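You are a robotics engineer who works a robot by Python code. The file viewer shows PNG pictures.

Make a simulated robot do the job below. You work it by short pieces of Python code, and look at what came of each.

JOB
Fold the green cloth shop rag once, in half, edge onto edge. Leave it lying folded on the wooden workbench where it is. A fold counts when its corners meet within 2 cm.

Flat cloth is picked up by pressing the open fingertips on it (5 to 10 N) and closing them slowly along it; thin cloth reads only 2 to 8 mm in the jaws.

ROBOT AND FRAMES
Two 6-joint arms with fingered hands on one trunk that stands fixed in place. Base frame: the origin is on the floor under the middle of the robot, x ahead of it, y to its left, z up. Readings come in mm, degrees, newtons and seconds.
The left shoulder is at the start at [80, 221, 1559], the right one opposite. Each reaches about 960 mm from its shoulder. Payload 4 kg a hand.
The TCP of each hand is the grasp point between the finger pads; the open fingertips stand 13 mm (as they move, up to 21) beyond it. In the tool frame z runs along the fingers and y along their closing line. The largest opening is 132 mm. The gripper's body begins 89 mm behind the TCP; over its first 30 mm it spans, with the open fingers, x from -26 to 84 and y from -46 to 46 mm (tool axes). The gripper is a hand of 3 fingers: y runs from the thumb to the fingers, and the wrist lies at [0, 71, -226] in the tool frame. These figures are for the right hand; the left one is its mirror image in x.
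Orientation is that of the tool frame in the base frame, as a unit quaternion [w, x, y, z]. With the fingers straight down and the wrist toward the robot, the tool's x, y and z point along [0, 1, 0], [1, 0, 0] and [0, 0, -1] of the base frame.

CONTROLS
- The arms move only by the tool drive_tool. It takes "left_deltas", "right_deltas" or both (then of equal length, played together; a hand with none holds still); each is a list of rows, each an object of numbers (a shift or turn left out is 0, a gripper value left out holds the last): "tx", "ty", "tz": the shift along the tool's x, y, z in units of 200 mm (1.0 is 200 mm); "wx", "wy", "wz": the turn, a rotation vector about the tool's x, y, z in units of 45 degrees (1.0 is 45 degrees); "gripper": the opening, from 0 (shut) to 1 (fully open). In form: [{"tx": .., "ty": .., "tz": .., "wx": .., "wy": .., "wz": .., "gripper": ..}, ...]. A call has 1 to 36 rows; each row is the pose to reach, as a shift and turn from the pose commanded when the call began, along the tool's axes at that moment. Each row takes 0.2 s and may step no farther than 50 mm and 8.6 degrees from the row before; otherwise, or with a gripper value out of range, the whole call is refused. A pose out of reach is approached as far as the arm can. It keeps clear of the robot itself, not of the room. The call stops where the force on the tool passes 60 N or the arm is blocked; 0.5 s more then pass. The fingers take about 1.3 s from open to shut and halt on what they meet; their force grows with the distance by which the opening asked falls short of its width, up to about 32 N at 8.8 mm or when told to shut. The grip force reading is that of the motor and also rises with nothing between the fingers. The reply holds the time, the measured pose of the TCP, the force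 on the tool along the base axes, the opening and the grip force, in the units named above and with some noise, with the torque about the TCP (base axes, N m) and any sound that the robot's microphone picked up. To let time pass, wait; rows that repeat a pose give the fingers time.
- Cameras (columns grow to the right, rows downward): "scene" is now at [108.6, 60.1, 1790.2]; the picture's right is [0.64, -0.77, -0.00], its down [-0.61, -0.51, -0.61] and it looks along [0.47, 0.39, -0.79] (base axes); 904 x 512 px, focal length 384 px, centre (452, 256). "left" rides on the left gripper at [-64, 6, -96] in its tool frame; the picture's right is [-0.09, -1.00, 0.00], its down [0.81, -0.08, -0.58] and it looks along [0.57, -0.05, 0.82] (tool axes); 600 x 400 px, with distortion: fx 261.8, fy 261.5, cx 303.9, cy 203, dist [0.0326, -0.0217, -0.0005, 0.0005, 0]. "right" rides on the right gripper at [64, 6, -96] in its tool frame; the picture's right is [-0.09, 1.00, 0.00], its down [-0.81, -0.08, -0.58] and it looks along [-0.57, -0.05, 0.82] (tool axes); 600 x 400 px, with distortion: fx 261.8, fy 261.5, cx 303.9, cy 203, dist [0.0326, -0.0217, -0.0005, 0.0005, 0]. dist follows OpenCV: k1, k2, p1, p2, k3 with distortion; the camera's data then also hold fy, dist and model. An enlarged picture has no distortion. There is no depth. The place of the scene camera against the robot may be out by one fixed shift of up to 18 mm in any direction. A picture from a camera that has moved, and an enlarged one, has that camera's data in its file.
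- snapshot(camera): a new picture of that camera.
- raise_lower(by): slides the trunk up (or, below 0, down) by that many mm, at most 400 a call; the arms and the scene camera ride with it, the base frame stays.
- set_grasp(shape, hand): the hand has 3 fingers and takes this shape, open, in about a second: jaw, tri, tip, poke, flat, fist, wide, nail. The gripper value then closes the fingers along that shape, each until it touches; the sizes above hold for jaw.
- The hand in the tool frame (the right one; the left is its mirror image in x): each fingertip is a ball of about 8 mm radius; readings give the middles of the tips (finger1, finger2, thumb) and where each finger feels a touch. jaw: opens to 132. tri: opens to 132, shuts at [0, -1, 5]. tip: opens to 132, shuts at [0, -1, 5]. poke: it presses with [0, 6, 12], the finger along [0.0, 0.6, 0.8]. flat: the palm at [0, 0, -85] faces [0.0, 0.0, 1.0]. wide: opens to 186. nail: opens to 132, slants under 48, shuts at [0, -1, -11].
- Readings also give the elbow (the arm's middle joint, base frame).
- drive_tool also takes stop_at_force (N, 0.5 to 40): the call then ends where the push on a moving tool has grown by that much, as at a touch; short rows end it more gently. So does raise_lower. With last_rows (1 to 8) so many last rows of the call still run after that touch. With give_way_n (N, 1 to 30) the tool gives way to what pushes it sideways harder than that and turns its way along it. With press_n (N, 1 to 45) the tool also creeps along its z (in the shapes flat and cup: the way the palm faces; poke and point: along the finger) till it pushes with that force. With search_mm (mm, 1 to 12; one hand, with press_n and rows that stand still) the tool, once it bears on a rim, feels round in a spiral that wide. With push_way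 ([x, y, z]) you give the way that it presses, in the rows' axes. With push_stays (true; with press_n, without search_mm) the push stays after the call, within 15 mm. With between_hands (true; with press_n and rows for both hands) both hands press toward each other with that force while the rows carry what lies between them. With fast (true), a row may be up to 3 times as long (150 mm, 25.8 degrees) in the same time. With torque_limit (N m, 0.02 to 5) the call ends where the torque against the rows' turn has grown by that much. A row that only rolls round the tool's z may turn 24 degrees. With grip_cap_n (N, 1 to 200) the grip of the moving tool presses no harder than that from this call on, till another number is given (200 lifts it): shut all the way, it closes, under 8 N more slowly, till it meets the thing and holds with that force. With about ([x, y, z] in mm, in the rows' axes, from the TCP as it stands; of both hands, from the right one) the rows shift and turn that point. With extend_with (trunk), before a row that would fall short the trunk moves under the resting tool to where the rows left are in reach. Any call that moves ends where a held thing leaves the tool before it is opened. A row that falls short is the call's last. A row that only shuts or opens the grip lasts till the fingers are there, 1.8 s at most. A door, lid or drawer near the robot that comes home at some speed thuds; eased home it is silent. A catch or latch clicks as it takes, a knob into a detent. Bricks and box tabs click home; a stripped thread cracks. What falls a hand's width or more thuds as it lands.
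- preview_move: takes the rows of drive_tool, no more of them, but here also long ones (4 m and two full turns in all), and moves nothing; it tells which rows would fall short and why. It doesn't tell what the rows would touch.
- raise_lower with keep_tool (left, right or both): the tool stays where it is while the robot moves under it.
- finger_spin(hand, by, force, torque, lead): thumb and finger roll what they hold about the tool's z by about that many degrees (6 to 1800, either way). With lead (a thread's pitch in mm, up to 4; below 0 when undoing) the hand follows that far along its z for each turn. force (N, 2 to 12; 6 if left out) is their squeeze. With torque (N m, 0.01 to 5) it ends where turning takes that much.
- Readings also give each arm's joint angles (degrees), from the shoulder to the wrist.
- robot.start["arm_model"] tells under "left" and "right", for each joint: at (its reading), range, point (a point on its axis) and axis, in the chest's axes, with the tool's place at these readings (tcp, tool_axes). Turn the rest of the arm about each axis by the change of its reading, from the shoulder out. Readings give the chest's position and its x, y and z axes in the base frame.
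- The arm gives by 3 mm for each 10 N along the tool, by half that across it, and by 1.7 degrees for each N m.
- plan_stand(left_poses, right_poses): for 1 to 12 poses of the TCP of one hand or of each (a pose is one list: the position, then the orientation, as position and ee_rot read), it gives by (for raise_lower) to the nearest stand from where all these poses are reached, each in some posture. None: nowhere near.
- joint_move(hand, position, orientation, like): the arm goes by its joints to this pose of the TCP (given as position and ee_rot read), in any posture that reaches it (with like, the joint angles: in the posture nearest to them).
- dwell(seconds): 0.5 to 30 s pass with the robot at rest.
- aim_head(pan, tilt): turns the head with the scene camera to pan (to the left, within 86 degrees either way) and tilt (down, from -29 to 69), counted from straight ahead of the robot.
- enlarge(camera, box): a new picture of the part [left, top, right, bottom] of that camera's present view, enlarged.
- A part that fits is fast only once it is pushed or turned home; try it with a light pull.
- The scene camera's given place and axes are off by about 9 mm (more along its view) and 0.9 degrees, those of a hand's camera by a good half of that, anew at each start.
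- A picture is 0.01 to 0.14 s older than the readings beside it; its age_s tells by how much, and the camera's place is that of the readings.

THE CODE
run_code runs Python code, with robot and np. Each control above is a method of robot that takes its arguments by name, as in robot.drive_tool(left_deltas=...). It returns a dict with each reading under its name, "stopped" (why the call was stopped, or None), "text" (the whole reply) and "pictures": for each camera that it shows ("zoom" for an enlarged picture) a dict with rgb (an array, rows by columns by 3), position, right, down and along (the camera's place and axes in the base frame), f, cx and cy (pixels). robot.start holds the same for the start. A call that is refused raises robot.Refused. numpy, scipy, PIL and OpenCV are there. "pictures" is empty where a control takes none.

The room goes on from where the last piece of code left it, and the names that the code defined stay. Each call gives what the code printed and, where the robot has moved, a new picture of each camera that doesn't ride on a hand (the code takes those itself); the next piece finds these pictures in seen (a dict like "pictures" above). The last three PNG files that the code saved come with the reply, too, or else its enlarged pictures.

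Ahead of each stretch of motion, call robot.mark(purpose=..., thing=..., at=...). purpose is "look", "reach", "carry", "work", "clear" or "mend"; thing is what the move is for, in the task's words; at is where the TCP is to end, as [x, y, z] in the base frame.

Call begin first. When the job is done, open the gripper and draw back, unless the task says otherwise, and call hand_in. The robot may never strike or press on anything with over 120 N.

Request:
begin()

```text
The code runs in /workdir/runs/start0.
time_s: 0.0
left_position: [599.8, 220.0, 941.8]
left_ee_rot: [0.0, 0.708, 0.707, 0.0]
left_wrist_force: [0.9, 0.8, 0.0]
left_moment: [-0.01, -0.01, 0.0]
left_finger_gap: 132.0
left_grip_force: 0.0
left_shape: jaw
left_fingertips: [[-12.8, 73.9, 5.4], [12.0, 74.0, 5.4], [0.1, -75.0, 4.5]]
left_joint angles: [0.0, 38.9, 0.0, 37.0, 0.0, -115.7, 0.0]
left_elbow: [344.5, 219.3, 1289.1]
right_position: [598.3, -221.0, 942.0]
right_ee_rot: [0.0, 0.708, 0.707, -0.001]
right_wrist_force: [-1.3, 0.5, -0.8]
right_moment: [-0.02, -0.05, 0.01]
right_finger_gap: 132.2
right_grip_force: 0.1
right_shape: jaw
right_fingertips: [[12.2, 73.9, 4.8], [-12.4, 74.2, 4.5], [0.2, -74.9, 4.2]]
right_joint angles: [0.0, 38.7, 0.0, 37.3, 0.0, -115.9, 0.0]
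right_elbow: [340.6, -222.8, 1290.2]
trunk travel left (down, up): [-811.0, 29.0]
chest position: [6.3, 0.0, 1558.7]
chest axes: [[1.0, 0.0, -0.0036], [0.0, 1.0, 0.0], [0.0036, 0.0, 1.0]]
head pan, tilt: [39.8, 52.1]
at 0 s; pictures: scene
```

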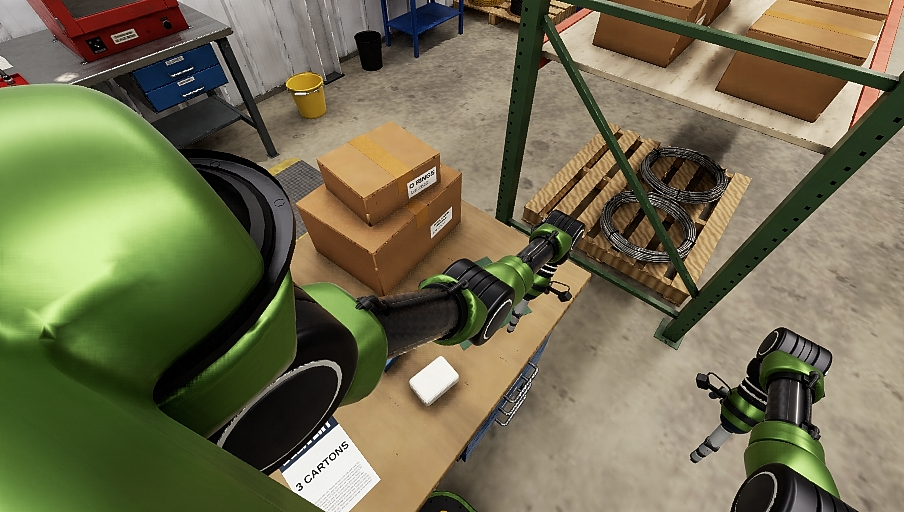

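```python
from PIL import Image
import json
print({k:(v if k not in('pictures','text') else None) for k,v in robot.start.items()})
def save(p,name):
    Image.fromarray(p['rgb']).save(name)
def meta(p): return {k:v for k,v in p.items() if k!='rgb'}
L=robot.snapshot(camera='left'); pl=L['pictures']['left']; print(meta(pl))
R=robot.snapshot(camera='right'); pr=R['pictures']['right']
print(meta(robot.start['pictures']['scene']))
Z=robot.enlarge(camera='scene',box=[380,200,620,420]); pz=Z['pictures']['zoom'];print(meta(pz))
save(pl,'l0.png');save(pr,'r0.png');save(pz,'z0.png')
```

```text
{'stopped': None, 'text': None, 'time_s': 0.0, 'left_position': [599.8, 220.0, 941.8], 'left_ee_rot': [0.0, 0.708, 0.707, 0.0], 'left_wrist_force': [0.9, 0.8, 0.0], 'left_moment': [-0.01, -0.01, 0.0], 'left_finger_gap': 132.0, 'left_grip_force': 0.0, 'left_shape': 'jaw', 'left_fingertips': [[-12.8, 73.9, 5.4], [12.0, 74.0, 5.4], [0.1, -75.0, 4.5]], 'left_joint angles': [0.0, 38.9, 0.0, 37.0, 0.0, -115.7, 0.0], 'left_elbow': [344.5, 219.3, 1289.1], 'right_position': [598.3, -221.0, 942.0], 'right_ee_rot': [0.0, 0.708, 0.707, -0.001], 'right_wrist_force': [-1.3, 0.5, -0.8], 'right_moment': [-0.02, -0.05, 0.01], 'right_finger_gap': 132.2, 'right_grip_force': 0.1, 'right_shape': 'jaw', 'right_fingertips': [[12.2, 73.9, 4.8], [-12.4, 74.2, 4.5], [0.2, -74.9, 4.2]], 'right_joint angles': [0.0, 38.7, 0.0, 37.3, 0.0, -115.9, 0.0], 'right_elbow': [340.6, -222.8, 1290.2], 'trunk travel left (down, up)': [-811.0, 29.0], 'chest position': [6.3, 0.0, 1558.7], 'chest axes': [[1.0, 0.0, -0.0036], [0.0, 1.0, 0.0], [0.0036, 0.0, 1.0]], 'head pan, tilt': [39.8, 52.1], 'pictures': None, 'arm_model': {'left': {'at': [0.0, 38.85, 0.0, 37.01, 0.0, -115.72, 0.01], 'range': [[-107.0, 107.0], [-66.0, 124.0], [0.0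, 0.0], [2.0, 147.0], [-164.0, 164.0], [-115.0, 115.0], [-172.0, 172.0]], 'point': [[74.0, 220.8, 104.0], [74.4, 220.8, 0.4], [145.3, 220.8, -86.9], [340.2, 220.8, -266.9], [437.2, 220.8, -330.0], [663.0, 220.8, -386.0], [618.3, 220.8, -439.9]], 'axis': [[-0.0036, 0.0, 1.0], [0.0, -1.0, 0.0], [0.0, 0.0, 0.0], [0.0, -1.0, 0.0], [-0.9706, 0.0, 0.2408], [0.0001, -1.0, 0.0], [0.6382, 0.0001, 0.7699]], 'slides': [False, False, False, False, False, False, False], 'tcp': [593.6, 220.8, -612.1], 'tool_axes': [[-0.0002, 1.0, 0.0], [1.0, 0.0002, 0.006], [0.006, 0.0001, -1.0]]}, 'right': {'at': [-0.01, 38.74, 0.0, 37.33, -0.01, -115.94, 0.01], 'range': [[-107.0, 107.0], [-66.0, 124.0], [0.0, 0.0], [2.0, 147.0], [-164.0, 164.0], [-115.0, 115.0], [-172.0, 172.0]], 'point': [[74.0, -220.9, 104.0], [74.4, -220.9, 0.4], [145.1, -220.9, -87.1], [339.6, -220.8, -267.4], [436.9, -220.8, -330.2], [662.9, -220.8, -385.4], [618.2, -220.8, -439.3]], 'axis': [[0.0036, 0.0, -1.0], [0.0001, -1.0, 0.0], [0.0, 0.0, 0.0], [0.0001, -1.0, 0.0], [0.9715, 0.0001, -0.2372], [0.0002, -1.0, 0.0002], [-0.6383, -0.0003, -0.7698]], 'slides': [False, False, False, False, False, False, False], 'tcp': [593.5, -220.9, -611.4], 'tool_axes': [[0.0, 1.0, -0.0003], [1.0, 0.0, 0.0059], [0.0059, -0.0003, -1.0]]}}}
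{'position': array([ 605.7,  157.6, 1038.6]), 'right': array([-0.9958, -0.0917,  0.0013]), 'down': array([-0.0742,  0.8146,  0.5753]), 'along': array([-0.0538,  0.5727, -0.818 ]), 'f': 261.8, 'cx': 303.9, 'cy': 203.0, 'fy': 261.5, 'dist': array([ 0.0326, -0.0217, -0.0005,  0.0005,  0.    ]), 'model': 'radial', 'age_s': 0.098}
{'position': array([ 108.6,   60.1, 1790.2]), 'right': array([ 0.6399, -0.7684, -0.0023]), 'down': array([-0.6086, -0.505 , -0.612 ]), 'along': array([ 0.4692,  0.3931, -0.7908]), 'f': 384.4, 'cx': 452.0, 'cy': 256.0, 'age_s': 0.118}
{'position': array([ 108.6,   60.1, 1790.2]), 'right': array([ 0.6399, -0.7684, -0.0023]), 'down': array([-0.6086, -0.505 , -0.612 ]), 'along': array([ 0.4692,  0.3931, -0.7908]), 'f': 894.5, 'cx': 340.3, 'cy': 130.3, 'age_s': 0.118}
at 0 s; pictures: l0.png, r0.png, z0.png
```

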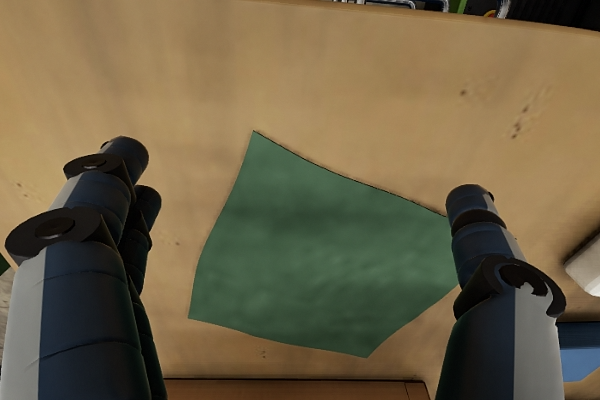

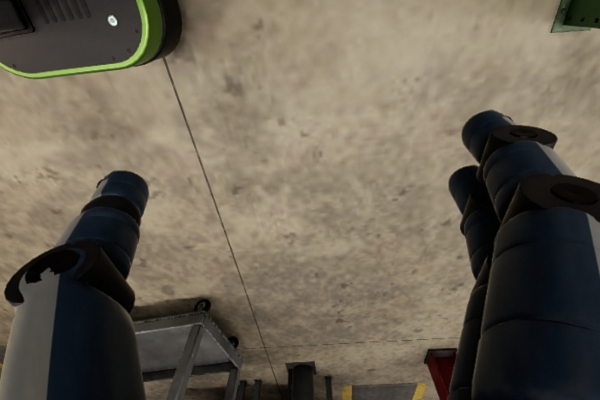

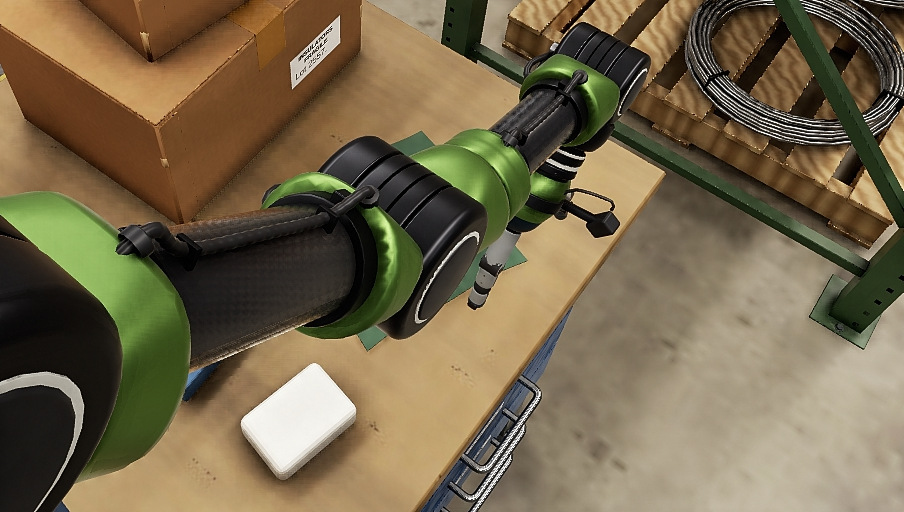

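```python
import cv2
def ray(p,u,v):
    if 'dist' in p and p.get('dist') is not None:
        K=np.array([[p['f'],0,p['cx']],[0,p.get('fy',p['f']),p['cy']],[0,0,1]])
        x,y=cv2.undistortPoints(np.array([[[u,v]]],float),K,np.array(p['dist']))[0,0]
    else:
        x=(u-p['cx'])/p['f'];y=(v-p['cy'])/p['f']
    d=np.array(p['along'])+x*np.array(p['right'])+y*np.array(p['down'])
    return np.array(p['position'],float),d/np.linalg.norm(d)
def onz(p,u,v,z):
    o,d=ray(p,u,v); return o+d*(z-o[2])/d[2]
def tri(*rs):
    A=np.zeros((3,3));b=np.zeros(3)
    for o,d in rs:
        M=np.eye(3)-np.outer(d,d);A+=M;b+=M@o
    X=np.linalg.solve(A,b)
    return X,[np.linalg.norm((np.eye(3)-np.outer(d,d))@(X-o)) for o,d in rs]
def proj(p,X):
    X=np.array(X,float)-p['position']
    c=np.array([X@p['right'],X@p['down'],X@p['along']])
    if p.get('dist') is not None:
        K=np.array([[p['f'],0,p['cx']],[0,p.get('fy',p['f']),p['cy']],[0,0,1]])
        return cv2.projectPoints(c[None],np.zeros(3),np.zeros(3),K,np.array(p['dist']))[0][0,0]
    return np.array([p['cx']+p['f']*c[0]/c[2],p['cy']+p['f']*c[1]/c[2]])
np.set_printoptions(precision=1,suppress=True)
print(tri(ray(pl,253,130),ray(pz,526,260)))
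print(tri(ray(pl,189,318),ray(pz,421,131)))
for z in (780,800,820):
    print(z,[onz(pl,*q,z) for q in [(253,130),(189,318),(367,357)]],[onz(pz,*q,z) for q in [(526,260),(421,131),(367,351)]])
Z2=robot.enlarge(camera='left',box=[150,100,540,380]); pz2=Z2['pictures']['zoom'];save(pz2,'z1.png')
Z3=robot.enlarge(camera='scene',box=[430,240,570,380]); pz3=Z3['pictures']['zoom'];save(pz3,'z2.png')
```

```text
(array([633.1, 219.8, 886.2]), [np.float64(5.55272283876612), np.float64(5.552722838766283)])
(array([707.3, 430.1, 881.6]), [np.float64(4.702720191078306), np.float64(4.702720191078348)])
780 [array([647.9, 253.8, 780. ]), array([764. , 598.7, 780. ]), array([426.1, 708.4, 780. ])] [array([698.4, 244.2, 780. ]), array([780.5, 472.8, 780. ]), array([471.3, 323.5, 780. ])]
800 [array([644.7, 246.4, 800. ]), array([751.8, 564.6, 800. ]), array([439.9, 665.8, 800. ])] [array([686.7, 240.5, 800. ]), array([767.2, 464.7, 800. ]), array([464.1, 318.3, 800. ])]
820 [array([641.4, 238.9, 820. ]), array([739.5, 530.4, 820. ]), array([453.8, 623.2, 820. ])] [array([675.1, 236.9, 820. ]), array([753.9, 456.5, 820. ]), array([456.9, 313.1, 820. ])]
at 0 s; pictures: z1.png, z2.png
```

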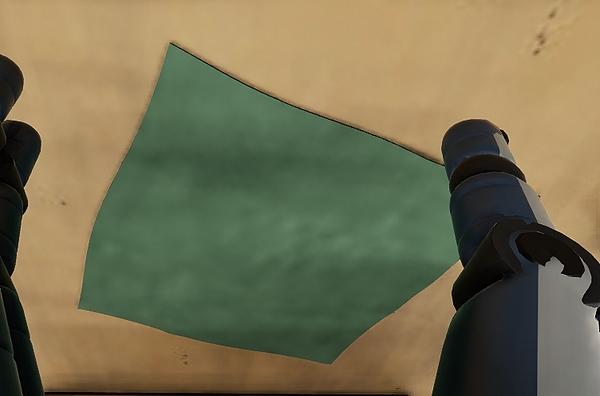

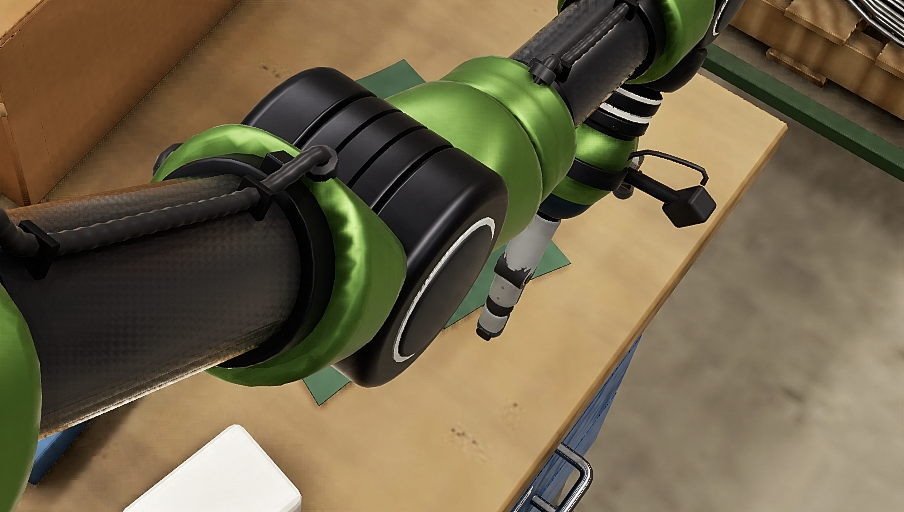

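```python
for z in (870,880,890):
    A,B,C=[onz(pz2,*q,z) for q in [(170,42),(78,308.5),(331,364)]]
    a,b,d=[onz(pz3,*q,z) for q in [(570,262.5),(404,59),(319,406)]]
    print(z,'hand',A,B,C,np.linalg.norm(A-B),np.linalg.norm(B-C),'scene',a,b,d,np.linalg.norm(a-b),np.linalg.norm(a-d))
z=882
ps=robot.start['pictures']['scene']
print('box bottom',[onz(pz,*q,z) for q in [(180,222),(361,53),(25,122)]])
print('box bottom hand',[onz(pl,*q,z) for q in [(165,379),(425,381)]])
print('bench edge',[onz(pz,*q,z) for q in [(665,173),(418,510),(400,27)]])
print('bench edge hand',[onz(pl,*q,z) for q in [(260,1),(598,31)]])
print('white',[onz(pz,*q,z+25) for q in [(316,363),(356,410),(280,478),(241,425)]])
print('blue',[onz(pz,*q,z) for q in [(185,402),(215,370)]])
def ortho(p,z,x0,x1,y0,y1,s=2):
    # top view: up=+x, left=+y
    xs=np.arange(x1,x0,-1/s);ys=np.arange(y1,y0,-1/s)
    X,Y=np.meshgrid(xs,ys,indexing='ij')
    P=np.stack([X,Y,np.full_like(X,z)],-1)-p['position']
    c=np.stack([P@p['right'],P@p['down'],P@p['along']],-1)
    x=c[...,0]/c[...,2];y=c[...,1]/c[...,2]
    if p.get('dist') is not None:
        k1,k2,p1,p2,k3=p['dist'];r2=x*x+y*y
        f=1+k1*r2+k2*r2*r2+k3*r2**3
        bad=r2>2.2
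        x,y=x*f+2*p1*x*y+p2*(r2+2*x*x),y*f+p1*(r2+2*y*y)+2*p2*x*y
        x[bad]=99
    x[c[...,2]<=0]=99
    u=p['cx']+p['f']*x;v=p['cy']+p.get('fy',p['f'])*y
    im=cv2.remap(p['rgb'],u.astype(np.float32),v.astype(np.float32),cv2.INTER_LINEAR)
    im=np.ascontiguousarray(im)
    for gx in range(int(np.ceil(x0/50))*50,int(x1),50):
        r=int((x1-gx)*s);cv2.line(im,(0,r),(12,r),(255,255,0),1);cv2.putText(im,str(gx),(14,r+4),0,0.4,(255,255,0),1)
        for gy in range(int(np.ceil(y0/50))*50,int(y1),50):
            cv2.circle(im,(int((y1-gy)*s),r),1,(255,255,0),-1)
    for gy in range(int(np.ceil(y0/50))*50,int(y1),50):
        c_=int((y1-gy)*s);cv2.putText(im,str(gy),(c_-12,14),0,0.4,(255,255,0),1)
    return im
Image.fromarray(ortho(pl,882,330,830,100,600,1.6)).save('o1.png')
Image.fromarray(ortho(pz,882,200,900,50,750,1.2)).save('o2.png')
```

```text
870 hand [633.2 220.3 870. ] [710.7 446.4 870. ] [487.7 519.4 870. ] 239.00745754000215 234.65678264866787 scene [646.5 226.7 870. ] [721.5 436.  870. ] [438.8 299.4 870. ] 222.3215648973206 220.07437685988438
880 hand [631.6 216.6 880. ] [704.5 429.2 880. ] [494.7 497.9 880. ] 224.83145175471142 220.73882400995691 scene [640.7 224.9 880. ] [714.9 431.9 880. ] [435.2 296.8 880. ] 219.90555136876895 217.6827839794248
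890 hand [629.9 212.8 890. ] [698.3 412.1 890. ] [501.7 476.5 890. ] 210.6554459694206 206.82086537124587 scene [634.8 223.1 890. ] [708.2 427.8 890. ] [431.6 294.2 890. ] 217.48953784021734 215.29119109896538
box bottom [array([419.6, 570.1, 882. ]), array([769. , 575.7, 882. ]), array([397.3, 834.4, 882. ])]
box bottom hand [array([756.6, 575.9, 882. ]), array([402.3, 550.4, 882. ])]
bench edge [array([852.6, 159.8, 882. ]), array([338.9, 156.9, 882. ]), array([842.7, 564.6, 882. ])]
bench edge hand [array([626.6, 153.4, 882. ]), array([457.9, 148.5, 882. ])]
white [array([381.5, 322.8, 907. ]), array([369.5, 259.5, 907. ]), array([271.3, 273.6, 907. ]), array([284.5, 337.9, 907. ])]
blue [array([269.8, 407.2, 882. ]), array([314.6, 407.8, 882. ])]
at 0 s; pictures: o1.png, o2.png
```

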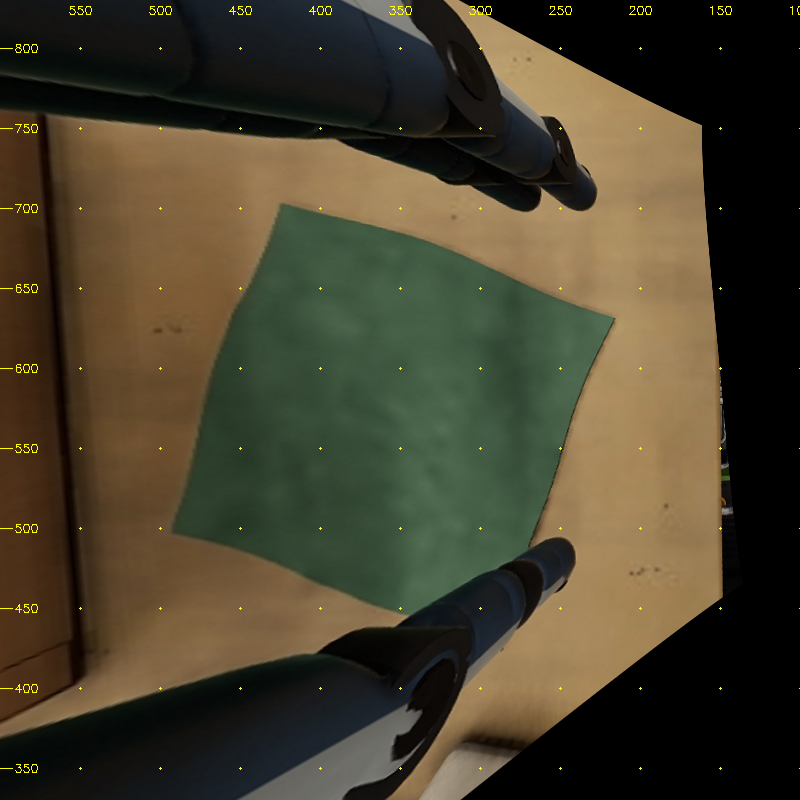

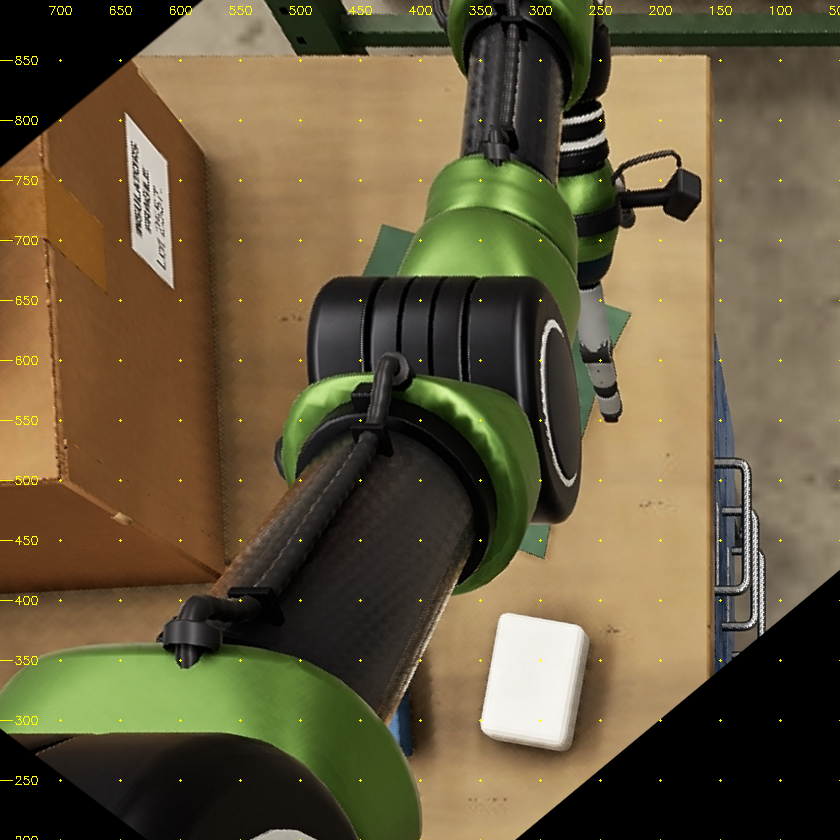

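```python
Za=robot.enlarge(camera='left',box=[230,110,470,270]); save(Za['pictures']['zoom'],'z1.png')
Zb=robot.enlarge(camera='left',box=[160,120,400,380]); save(Zb['pictures']['zoom'],'z2.png')
Zc=robot.enlarge(camera='scene',box=[270,110,540,310]); pzc=Zc['pictures']['zoom'];save(pzc,'z3.png')
```

```text
at 0 s; pictures: z1.png, z2.png, z3.png
```

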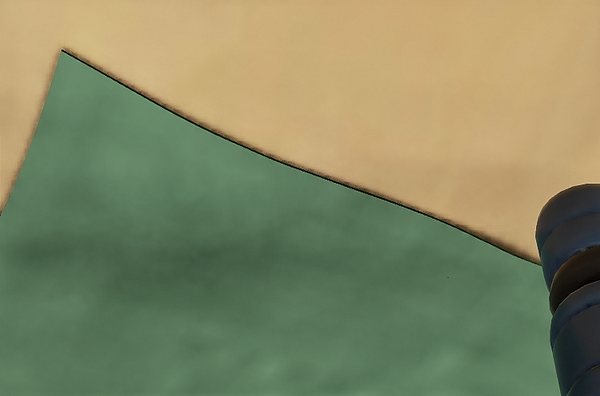

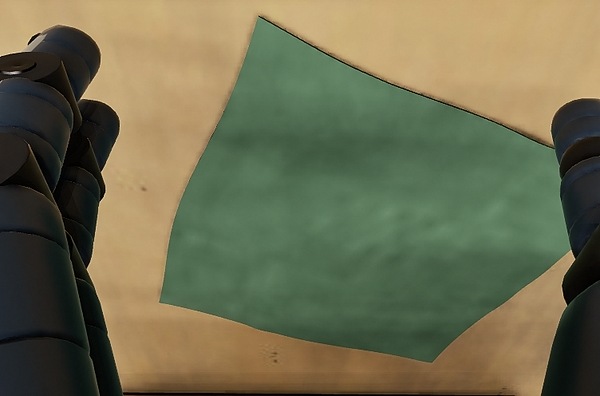

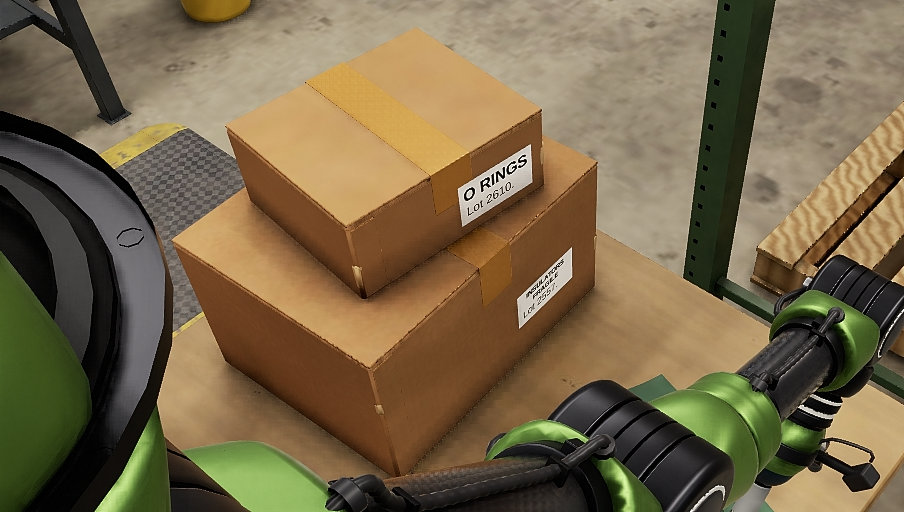

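```python
from scipy.spatial.transform import Rotation as Rot
from scipy.optimize import least_squares
b0=onz(pzc,400,478,882);print(b0, onz(pzc,595,285,882))
for h in (1020,1040,1060): print(h,onz(pzc,371,369,h),onz(pzc,597,162,h),onz(pzc,365,297,h),onz(pzc,544,186,h))
for h in (1130,1150,1170): print(h,onz(pzc,348,226,h),onz(pzc,541,110,h))
AM=robot.start['arm_model']
chest0=np.array(robot.start['chest position']);CA=np.array(robot.start['chest axes'])
def fk(side,q,dz=0,pts=False):
    m=AM[side];Rm=np.eye(3);t=np.zeros(3);P=[]
    for i in range(7):
        ax=np.array(m['axis'][i]);p=np.array(m['point'][i])
        P.append(Rm@p+t)
        if np.linalg.norm(ax)<.5: continue
        Ri=Rot.from_rotvec(ax/np.linalg.norm(ax)*np.radians(q[i]-m['at'][i])).as_matrix()
        t=Rm@(p-Ri@p)+t;Rm=Rm@Ri
    W=CA.T
    pos=W@(Rm@np.array(m['tcp'])+t)+chest0+[0,0,dz]
    Rt=W@Rm@np.array(m['tool_axes']).T
    if pts: return pos,Rt,[W@p+chest0+[0,0,dz] for p in P]
    return pos,Rt
print(fk('left',robot.start['left_joint angles'],pts=True))
def ik(side,pos,Rt,dz,q0):
    m=AM[side];idx=[0,1,3,4,5,6]
    lo=np.array([m['range'][i][0] for i in idx])-.8;hi=np.array([m['range'][i][1] for i in idx])+.8
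    def full(x):
        q=np.zeros(7);q[idx]=x;return q
    def r(x):
        p,Rr=fk(side,full(x),dz)
        return np.r_[p-pos,Rot.from_matrix(Rr@Rt.T).as_rotvec()*200]
    s=least_squares(r,np.clip(np.array(q0,float)[idx],lo+1e-3,hi-1e-3),bounds=(lo,hi))
    return full(s.x),np.linalg.norm(s.fun)
def Rtool(yaw,tilt=0):
    # yaw: azimuth of tool y; tilt>0: fingers point toward +tool y azimuth
    a=np.radians(yaw);y=np.array([np.cos(a),np.sin(a),0]);z=np.array([0,0,-1.]);t=np.radians(tilt)
    z2=z*np.cos(t)+y*np.sin(t);y2=y*np.cos(t)-z*np.sin(t)
    return np.stack([np.cross(y2,z2),y2,z2],1)
q0=robot.start['left_joint angles']
for dz in (0,-60,-120,-180):
    print('dz',dz)
    for name,p,yaw,t in [('AB',(640,331,895),-18,0),('DC',(465,390,910),-18,45),('BC',(590,432,895),72,0),('AD',(530,255,910),72,45),('ADg',(538,280,895),72,0),('BCe',(600,460,910),72,-45),('ADg2',(538,280,895),-108,0),('BCe2',(600,460,910),-108,45),('BC2',(590,432,895),-108,0),('AD2',(530,255,910),-108,-45),('DCg',(490,382,895),-18,0),('ABe',(667,321,910),-18,-20)]:
        best=min([ik('left',np.array(p),Rtool(yaw,t),dz,qq) for qq in (q0,[10,40,0,60,40,-80,-60],[10,40,0,60,-40,-80,60])],key=lambda x:x[1])
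        print('  ',name,best[0],round(best[1],1))
```

```text
[419.4 563.7 882. ] [773.9 579.8 882. ]
1020 [ 442.4  600.8 1020. ] [ 828.7  623.9 1020. ] [ 504.7  676.7 1020. ] [ 756.6  644.8 1020. ]
1040 [ 433.8  586.8 1040. ] [ 810.   609.3 1040. ] [ 494.4  660.6 1040. ] [ 739.7  629.6 1040. ]
1060 [ 425.1  572.8 1060. ] [ 791.3  594.7 1060. ] [ 484.1  644.6 1060. ] [ 722.9  614.4 1060. ]
1130 [ 500.7  669.1 1130. ] [ 753.4  642.7 1130. ]
1150 [ 488.8  650.6 1150. ] [ 733.9  625.  1150. ]
1170 [ 476.9  632.2 1170. ] [ 714.3  607.4 1170. ]
(array([598.3, 220.8, 944.8]), array([[-0.,  1.,  0.],
       [ 1.,  0., -0.],
       [-0.,  0., -1.]]), [array([  80.7,  220.8, 1662.4]), array([  80.7,  220.8, 1558.8]), array([ 151.4,  220.8, 1471.3]), array([ 345.8,  220.8, 1290.8]), array([ 442.6,  220.8, 1227.4]), array([ 668.2,  220.8, 1170.8]), array([ 623.4,  220.8, 1117. ])])
dz 0
   AB [  8.2  48.7   0.   12.1 -16.4 -90.7 -21.8] 32.9
   DC [ 35.9  -4.6   0.   90.5   4.1 -82.9 -54.3] 0.0
   BC [ 27.5  47.7   0.   12.1  26.7 -87.6  36.5] 14.8
   AD [ -9.6   7.2   0.   77.   -5.  -83.5  82.1] 0.0
   ADg [  14.8   20.4    0.    59.    33.5 -101.6   57.5] 0.0
   BCe [  37.3   48.3    0.    12.1   44.2 -106.4   34. ] 121.6
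   ADg2 [ -1.1   9.5   0.   74.3 -39.7 -74.4 -99.1] 0.0
   BCe2 [  31.5   49.5    0.    12.1    2.   -56.7 -138.5] 42.6
   BC2 [  16.4   23.     0.    55.1  -38.2  -59.1 -109.8] 0.0
   AD2 [-23.2  14.1   0.   49.7 -83.2 -92.5 -63.5] 0.0
   DCg [  16.3   20.6    0.    58.8  -23.1 -112.3  -36.8] 0.0
   ABe [   4.6   51.1    0.    12.1  -20.9 -100.1  -20.2] 89.9
dz -60
   AB [  8.1  53.2   0.   12.1 -16.7 -99.5 -23.7] 10.7
   DC [ 35.9  -5.5   0.  101.4   4.  -93.  -53.6] 0.0
   BC [  27.7   42.     0.    33.1   27.6 -104.3   44.2] 0.0
   AD [ -9.6   6.1   0.   88.5  -5.  -93.9  81.2] 0.0
   ADg [  14.8   18.2    0.    72.5   35.3 -110.9   64.2] 0.0
   BCe [  37.6   51.9    0.    12.1   46.4 -113.6   37.8] 99.8
   ADg2 [  -1.1    8.3    0.    85.9  -38.3  -82.5 -105.8] 0.0
   BCe2 [  31.7   53.7    0.    12.1    2.8  -65.3 -139.8] 21.2
   BC2 [  16.4   20.4    0.    69.2  -34.8  -68.4 -117.5] 0.0
   AD2 [-23.2   8.6   0.   68.3 -83.9 -93.9 -76.5] 0.0
   DCg [  17.    16.2    0.    73.4  -25.2 -115.8  -43. ] 27.2
   ABe [   4.4   55.2    0.    12.1  -21.7 -108.1  -22.2] 69.6
dz -120
   AB [   8.    48.3    0.    31.4  -18.3 -115.8  -28.7] 1.8
   DC [  35.9   -4.8    0.   110.7    4.1 -103.   -52.9] 0.0
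   BC [  27.6   37.8    0.    50.6   30.1 -115.8   51.3] 2.8
   AD [  -9.6    6.6    0.    97.9   -5.1 -103.7   80.3] 0.0
   ADg [  14.5   16.8    0.    83.7   37.8 -115.8   71.2] 12.5
   BCe [  37.6   58.5    0.     5.5   48.1 -115.8   39.8] 81.4
   ADg2 [  -1.1    8.8    0.    95.4  -37.9  -90.3 -111.9] 0.0
   BCe2 [  31.8   58.1    0.    12.1    3.3  -73.5 -140.7] 2.7
   BC2 [  16.4   20.1    0.    79.7  -33.   -76.8 -123.4] 0.0
   AD2 [-23.2   6.2   0.   81.7 -84.8 -95.  -87.4] 0.0
   DCg [  17.7   10.8    0.    88.8  -27.4 -115.8  -49.1] 60.7
   ABe [   4.3   59.3    0.    12.1  -22.8 -115.6  -24.4] 51.9
dz -180
   AB [   8.    61.9    0.    12.6  -18.  -115.8  -27.9] 24.3
   DC [  35.9   -2.4    0.   118.6    4.4 -113.2  -52.1] 0.0
   BC [  27.1   39.4    0.    54.5   32.6 -115.8   58.3] 40.7
   AD [  -9.6    8.6    0.   105.6   -5.4 -113.4   79.4] 0.0
   ADg [  14.1   14.8    0.    94.8   40.5 -115.8   78.5] 40.2
   BCe [  37.2   64.     0.     1.2   50.4 -115.8   44. ] 72.0
   ADg2 [  -1.1   10.8    0.   103.   -38.4  -97.9 -117.9] 0.0
   BCe2 [  31.8   49.5    0.    39.3    3.2  -92.7 -139.8] 0.0
   BC2 [  16.4   21.5    0.    87.7  -32.2  -84.8 -128.6] 0.0
   AD2 [-23.2   5.6   0.   92.4 -85.8 -95.9 -97.6] 0.0
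   DCg [  18.     7.2    0.   101.5  -30.  -115.8  -54.4] 89.3
   ABe [   4.4   68.5    0.     1.2  -23.  -115.8  -24.6] 39.5
at 0 s; pictures: none, as the robot has not moved
```

```python
import time
def pose(r):
    q=r['left_ee_rot'];return np.array(r['left_position'],float),Rot.from_quat([q[1],q[2],q[3],q[0]]).as_matrix()
def rows_from(base,path):
    p0,R0=base;rows=[]
    for p,Rm,g in path:
        t=R0.T@(np.array(p)-p0)/200;w=np.degrees(Rot.from_matrix(R0.T@Rm).as_rotvec())/45
        d=dict(tx=t[0],ty=t[1],tz=t[2],wx=w[0],wy=w[1],wz=w[2])
        if g is not None:d['gripper']=g
        rows.append({k:float(v) for k,v in d.items()})
    return rows
def ease(n,r=3):
    v=np.array([min(1,(i+1)/(r+1),(n-i)/(r+1)) for i in range(n)]);return np.cumsum(v)/v.sum()
def show(r):
    for k in ('stopped','time_s','left_position','left_ee_rot','left_wrist_force','left_moment','left_finger_gap','left_grip_force','left_fingertips','left_joint angles','chest position'):
        print(k,r.get(k))
    for k in r:
        if 'touch' in k or 'sound' in k: print(k,r[k])
A=np.array([631,216.]);B=np.array([703,426.]);C=np.array([496,494.]);D=np.array([426,288.])
fdir=(A+D)/2-(B+C)/2;Lf=np.linalg.norm(fdir);fdir/=Lf;yaw=np.degrees(np.arctan2(fdir[1],fdir[0]));print(fdir,Lf,yaw)
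G=(B+C)/2+fdir*29
base=pose(robot.start)
path=[]
for s in ease(18):
    xy=base[0][:2]*(1-s)+G*s
    path.append((np.r_[xy,942+22*np.sin(np.pi*s)+3*s],Rtool(yaw*s),1-(1-34/132)*s))
rows=rows_from(base,path)
print(robot.preview_move(left_deltas=rows)['text'])
q=q0
for p,Rm,g in path[::3]+[path[-1]]:
    q,e=ik('left',p,Rm,0,q);print(p,q,round(e,1),fk('left',q,pts=True)[2][5])
```

```text
[-0.3 -0.9] 219.78398485785993 -108.84714156432433
left hand would fall short: row 2, 3, 4, 5, 6 (row 2: joint 5 at its end (1 is at the shoulder); short by 6.0 mm and 3.0 degrees; another posture of the arm reaches the last pose; with extend_with the robot looks for a place from which the rows are in reach)
left fingertips at the last pose, as now bent (base frame): [[553.0, 367.0, 941.0], [576.0, 359.0, 942.0], [613.0, 504.0, 943.0]]
[599.6 223.5 943.2] [   0.    39.9    0.    34.8   -1.3 -114.7   -2. ] 0.0 [ 670.4  221.3 1168.9]
[598.2 255.4 953.5] [   1.2   37.8    0.    40.2  -13.7 -115.8  -21.2] 1.9 [ 667.2  233.6 1177.7]
[596.3 297.9 963.2] [   3.2   32.8    0.    50.9  -28.4 -112.5  -47.3] 0.0 [ 650.5  252.5 1188.9]
[594.3 340.4 965.2] [   6.    28.2    0.    58.9  -37.4 -101.8  -70.7] 0.0 [ 627.9  278.2 1190.9]
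[592.4 383.  959. ] [ 10.   24.    0.   64.6 -40.  -86.6 -91.7] 0.0 [ 600.5  312.7 1184.7]
[590.6 421.9 948.3] [  15.    21.1    0.    67.1  -36.8  -70.7 -111.4] 0.0 [ 574.2  353.1 1174. ]
[590.1 432.6 945. ] [  16.6   20.6    0.    67.3  -34.9  -66.4 -117.3] 0.0 [ 567.3  365.6 1170.7]
at 0 s; pictures: scene
```

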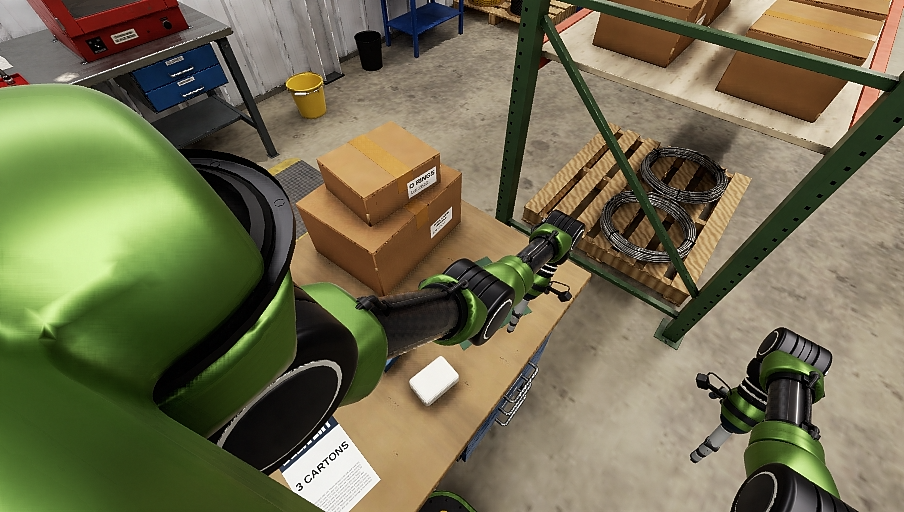

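```python
path=[]
for s in ease(18):
    xy=base[0][:2]*(1-s)+G*s
    path.append((np.r_[xy,942+10*np.sin(np.pi*s)+3*s],Rtool(yaw*s,7*np.sin(np.pi*s**0.55)),1-(1-34/132)*s))
rows=rows_from(base,path)
print(robot.preview_move(left_deltas=rows)['text'])
q=[16.6,20.6,0,67.3,-34.9,-66.4,-117.3]
for s,h,t in [(0,13,0),(30,45,-5),(70,75,-15),(110,75,-25),(150,50,-35),(180,25,-45),(230,40,-45),(260,90,-35)]:
    p=np.r_[G+fdir*s,882+h];q,e=ik('left',p,Rtool(yaw,t),0,q);P=fk('left',q,pts=True)[2];print(p,q,round(e,1),P[3],P[5])
```

```text
left hand would fall short: row 2, 3 (row 2: joint 5 at its end (1 is at the shoulder); short by 6.0 mm and 3.0 degrees; another posture of the arm reaches the last pose; with extend_with the robot looks for a place from which the rows are in reach)
left fingertips at the last pose, as now bent (base frame): [[553.0, 367.0, 941.0], [576.0, 359.0, 942.0], [613.0, 504.0, 943.0]]
[590.1 432.6 895. ] [  16.6   22.9    0.    55.3  -37.9  -58.5 -110.8] 0.0 [ 254.   272.4 1228.1] [ 567.3  365.6 1120.7]
[580.4 404.2 927. ] [  11.8   16.5    0.    69.1  -42.   -65.6 -109.5] 0.0 [ 220.4  249.9 1209.9] [ 551.3  318.8 1145.7]
[567.5 366.3 957. ] [   3.3   10.4    0.    79.3  -53.   -71.8 -102.8] 0.0 [ 185.4  226.8 1196.8] [ 526.6  246.3 1156.7]
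[554.6 328.5 957. ] [ -5.9   7.4   0.   78.9 -65.2 -76.6 -92.1] 0.0 [ 166.1  212.  1191.8] [ 503.1  177.5 1131.6]
[541.7 290.6 932. ] [-15.    8.2   0.   68.3 -76.2 -82.9 -77.9] 0.0 [ 168.6  197.2 1193. ] [ 481.2  113.2 1076.3]
[532.  262.2 907. ] [-22.3  13.7   0.   49.8 -84.  -90.8 -63.2] 0.0 [ 196.9  173.3 1203.4] [ 464.3   63.8 1016.6]
[515.8 214.9 922. ] [-29.1  13.    0.   53.6 -81.3 -97.3 -65.6] 0.0 [ 186.9  161.8 1202. ] [ 448.1   16.5 1031.6]
[506.1 186.5 972. ] [-30.1   7.4   0.   76.2 -73.6 -99.1 -80.8] 0.0 [ 155.3  177.6 1191.9] [ 445.6    9.1 1116.3]
at 0 s; pictures: scene
```

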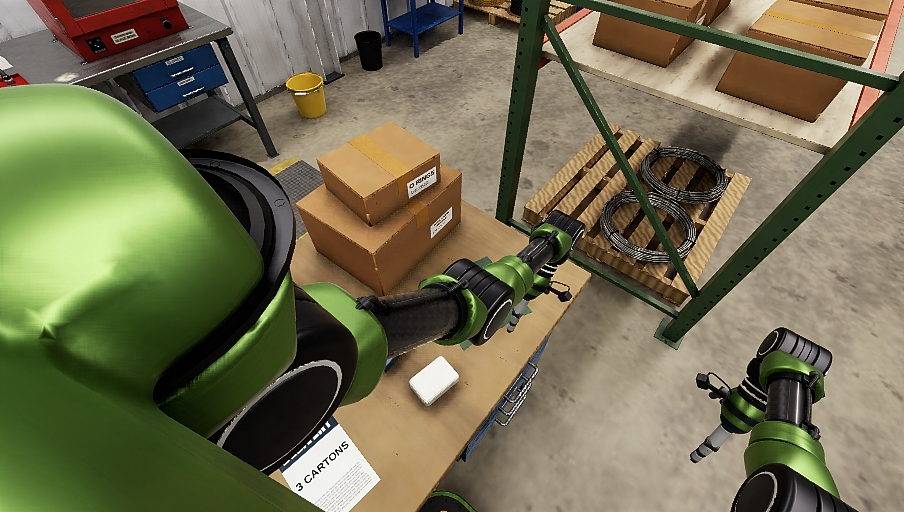

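```python
ok=False
for amp,pw in [(8,0.4),(10,0.35),(12,0.3)]:
    path=[]
    for s in ease(18):
        xy=base[0][:2]*(1-s)+G*s
        path.append((np.r_[xy,942+10*np.sin(np.pi*s)+3*s],Rtool(yaw*s,amp*np.sin(np.pi*s**pw)),1-(1-34/132)*s))
    rows=rows_from(base,path)
    t=robot.preview_move(left_deltas=rows)['text'];print(amp,t)
    if 'fall short' not in t: ok=True;break
if ok:
    robot.mark(purpose='reach',thing='green cloth shop rag',at=[float(G[0]),float(G[1]),945.])
    r=robot.drive_tool(left_deltas=rows);show(r)
    p1=robot.snapshot(camera='left')['pictures']['left'];save(p1,'l1.png')
    Image.fromarray(ortho(p1,882,380,830,130,600,1.8)).save('o1.png')
```

```text
8 left hand would fall short: row 1, 2, 3 (row 1: joint 5 at its end (1 is at the shoulder); short by 3.0 mm and 2.0 degrees; another posture of the arm reaches the last pose; with extend_with the robot looks for a place from which the rows are in reach)
left fingertips at the last pose, as now bent (base frame): [[553.0, 367.0, 941.0], [576.0, 359.0, 942.0], [613.0, 504.0, 943.0]]
10 left hand would fall short: row 1, 2 (row 1: joint 5 at its end (1 is at the shoulder); short by 3.0 mm and 6.0 degrees; another posture of the arm reaches the last pose; with extend_with the robot looks for a place from which the rows are in reach)
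left fingertips at the last pose, as now bent (base frame): [[553.0, 367.0, 941.0], [576.0, 359.0, 942.0], [613.0, 504.0, 943.0]]
12 every row is in reach
left fingertips at the last pose, as now bent (base frame): [[553.0, 367.0, 941.0], [576.0, 359.0, 942.0], [613.0, 504.0, 943.0]]
Traceback (most recent call last):
  File "code8", line 13, in <module>
    r=robot.drive_tool(left_deltas=rows);show(r)
Refused: row 1 steps farther than a row can; nothing moved
at 0 s; pictures: scene
```

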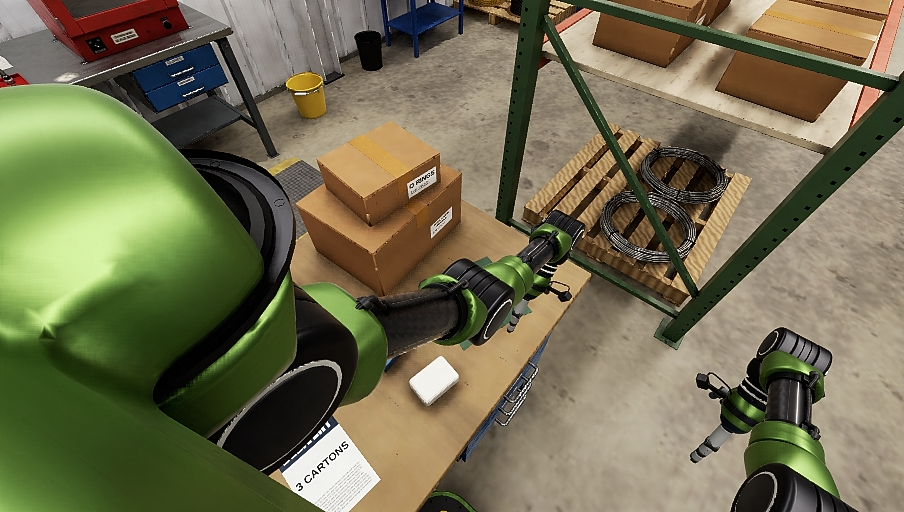

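```python
ok=False
for amp in (0,8,14,20):
    path=[]
    for s in ease(18):
        xy=base[0][:2]*(1-s)+G*s+np.array([amp*np.sin(np.pi*s**0.7),0])
        path.append((np.r_[xy,942+3*s],Rtool(yaw*s),1-(1-34/132)*s))
    rows=rows_from(base,path)
    t=robot.preview_move(left_deltas=rows)['text'];print(amp,t)
    if 'fall short' not in t: ok=True;break
if ok:
    robot.mark(purpose='reach',thing='green cloth shop rag',at=[float(G[0]),float(G[1]),945.])
    r=robot.drive_tool(left_deltas=rows);show(r)
    p1=robot.snapshot(camera='left')['pictures']['left'];save(p1,'l1.png')
    Image.fromarray(ortho(p1,882,380,830,130,600,1.8)).save('o1.png')
```

```text
0 every row is in reach
left fingertips at the last pose, as now bent (base frame): [[553.0, 367.0, 941.0], [576.0, 359.0, 942.0], [613.0, 504.0, 943.0]]
stopped None
time_s 5.2
left_position [590.7, 431.7, 946.8]
left_ee_rot [-0.002, 0.987, -0.162, -0.001]
left_wrist_force [-0.8, -0.3, -1.0]
left_moment [0.02, 0.02, -0.02]
left_finger_gap 33.8
left_grip_force 0.0
left_fingertips [[-12.5, 23.8, 5.4], [12.5, 23.9, 4.9], [0.5, -25.8, 4.9]]
left_joint angles [16.5, 19.9, 0.0, 69.0, -34.9, -67.3, -117.7]
chest position [5.2, -0.0, 1559.3]
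at 5 s; pictures: scene, l1.png, o1.png
```

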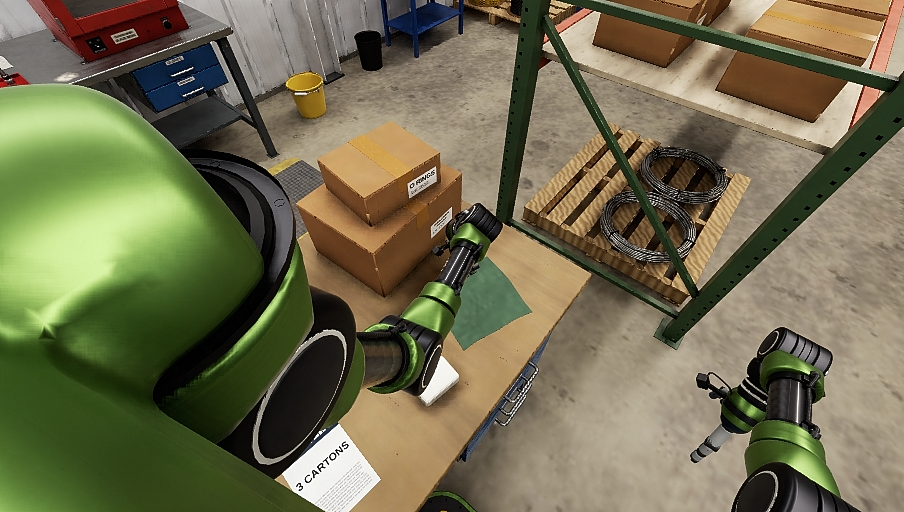

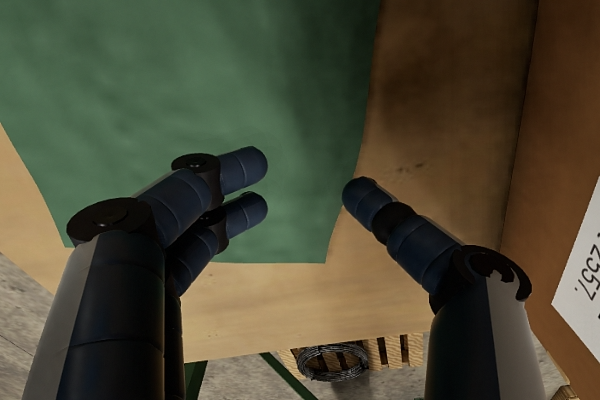

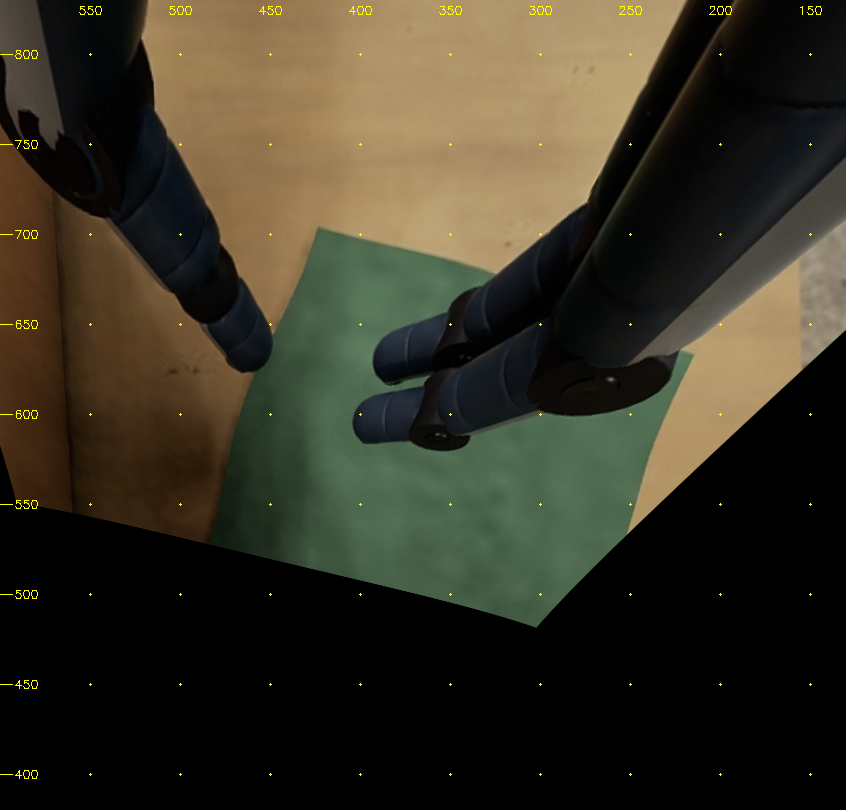

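```python
cur=pose(r)
def tool_pt(p,u,v,xt,ps_):
    o,d=ray(p,u,v);o=ps_[1].T@(o-ps_[0]);d=ps_[1].T@d
    return o+d*(xt-o[0])/d[0]
for n,(u,v,xt) in dict(tip=(250,165,-12),dj=(195,162,-22),mj=(108,213,-26),mj_out=(67,228,-26),dj_out=(171,163,-22),ttip=(360,195,0),tdj=(395,220,-8),tmj=(490,263,-14),tmj_out=(531,285,-14),low=(22,399,-12),tlow=(545,399,0)).items():
    print(n,tool_pt(p1,u,v,xt,cur))
Ze=robot.enlarge(camera='left',box=[30,100,420,360]); pe=Ze['pictures']['zoom'];save(pe,'z1.png')
Zs=robot.enlarge(camera='scene',box=[420,245,560,365]); psz=Zs['pictures']['zoom'];save(psz,'z2.png')
print('B',tri(ray(p1,325.5,263),ray(pz2,78,308.5)))
print('A',tri(ray(p1,65,247),ray(pz2,170,42)))
print('spot',tri(ray(p1,407,168),ray(pl,264,354)))
Image.fromarray(ortho(psz,882,380,780,150,560,2)).save('o2.png')
```

```text
tip [-12.   24.9   5.9]
dj [-22.   39.9 -14.5]
mj [-26.   46.6 -49.6]
mj_out [-26.   51.3 -55.3]
dj_out [-22.   47.  -16.6]
ttip [  0.  -26.5   7.7]
tdj [ -8.  -32.9 -20.5]
tmj [-14.  -51.2 -45.2]
tmj_out [-14.  -58.1 -52.2]
low [-12.   46.7 -80.9]
tlow [  0.  -55.  -73.2]
B (array([702.9, 424.5, 883. ]), [np.float64(0.2379112007791802), np.float64(0.23791120077915126)])
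A (array([632. , 215.9, 882.6]), [np.float64(0.9167016649674459), np.float64(0.9167016649675103)])
spot (array([623.6, 496. , 882. ]), [np.float64(0.5286841984750396), np.float64(0.5286841984750685)])
at 5 s; pictures: z1.png, z2.png, o2.png
```

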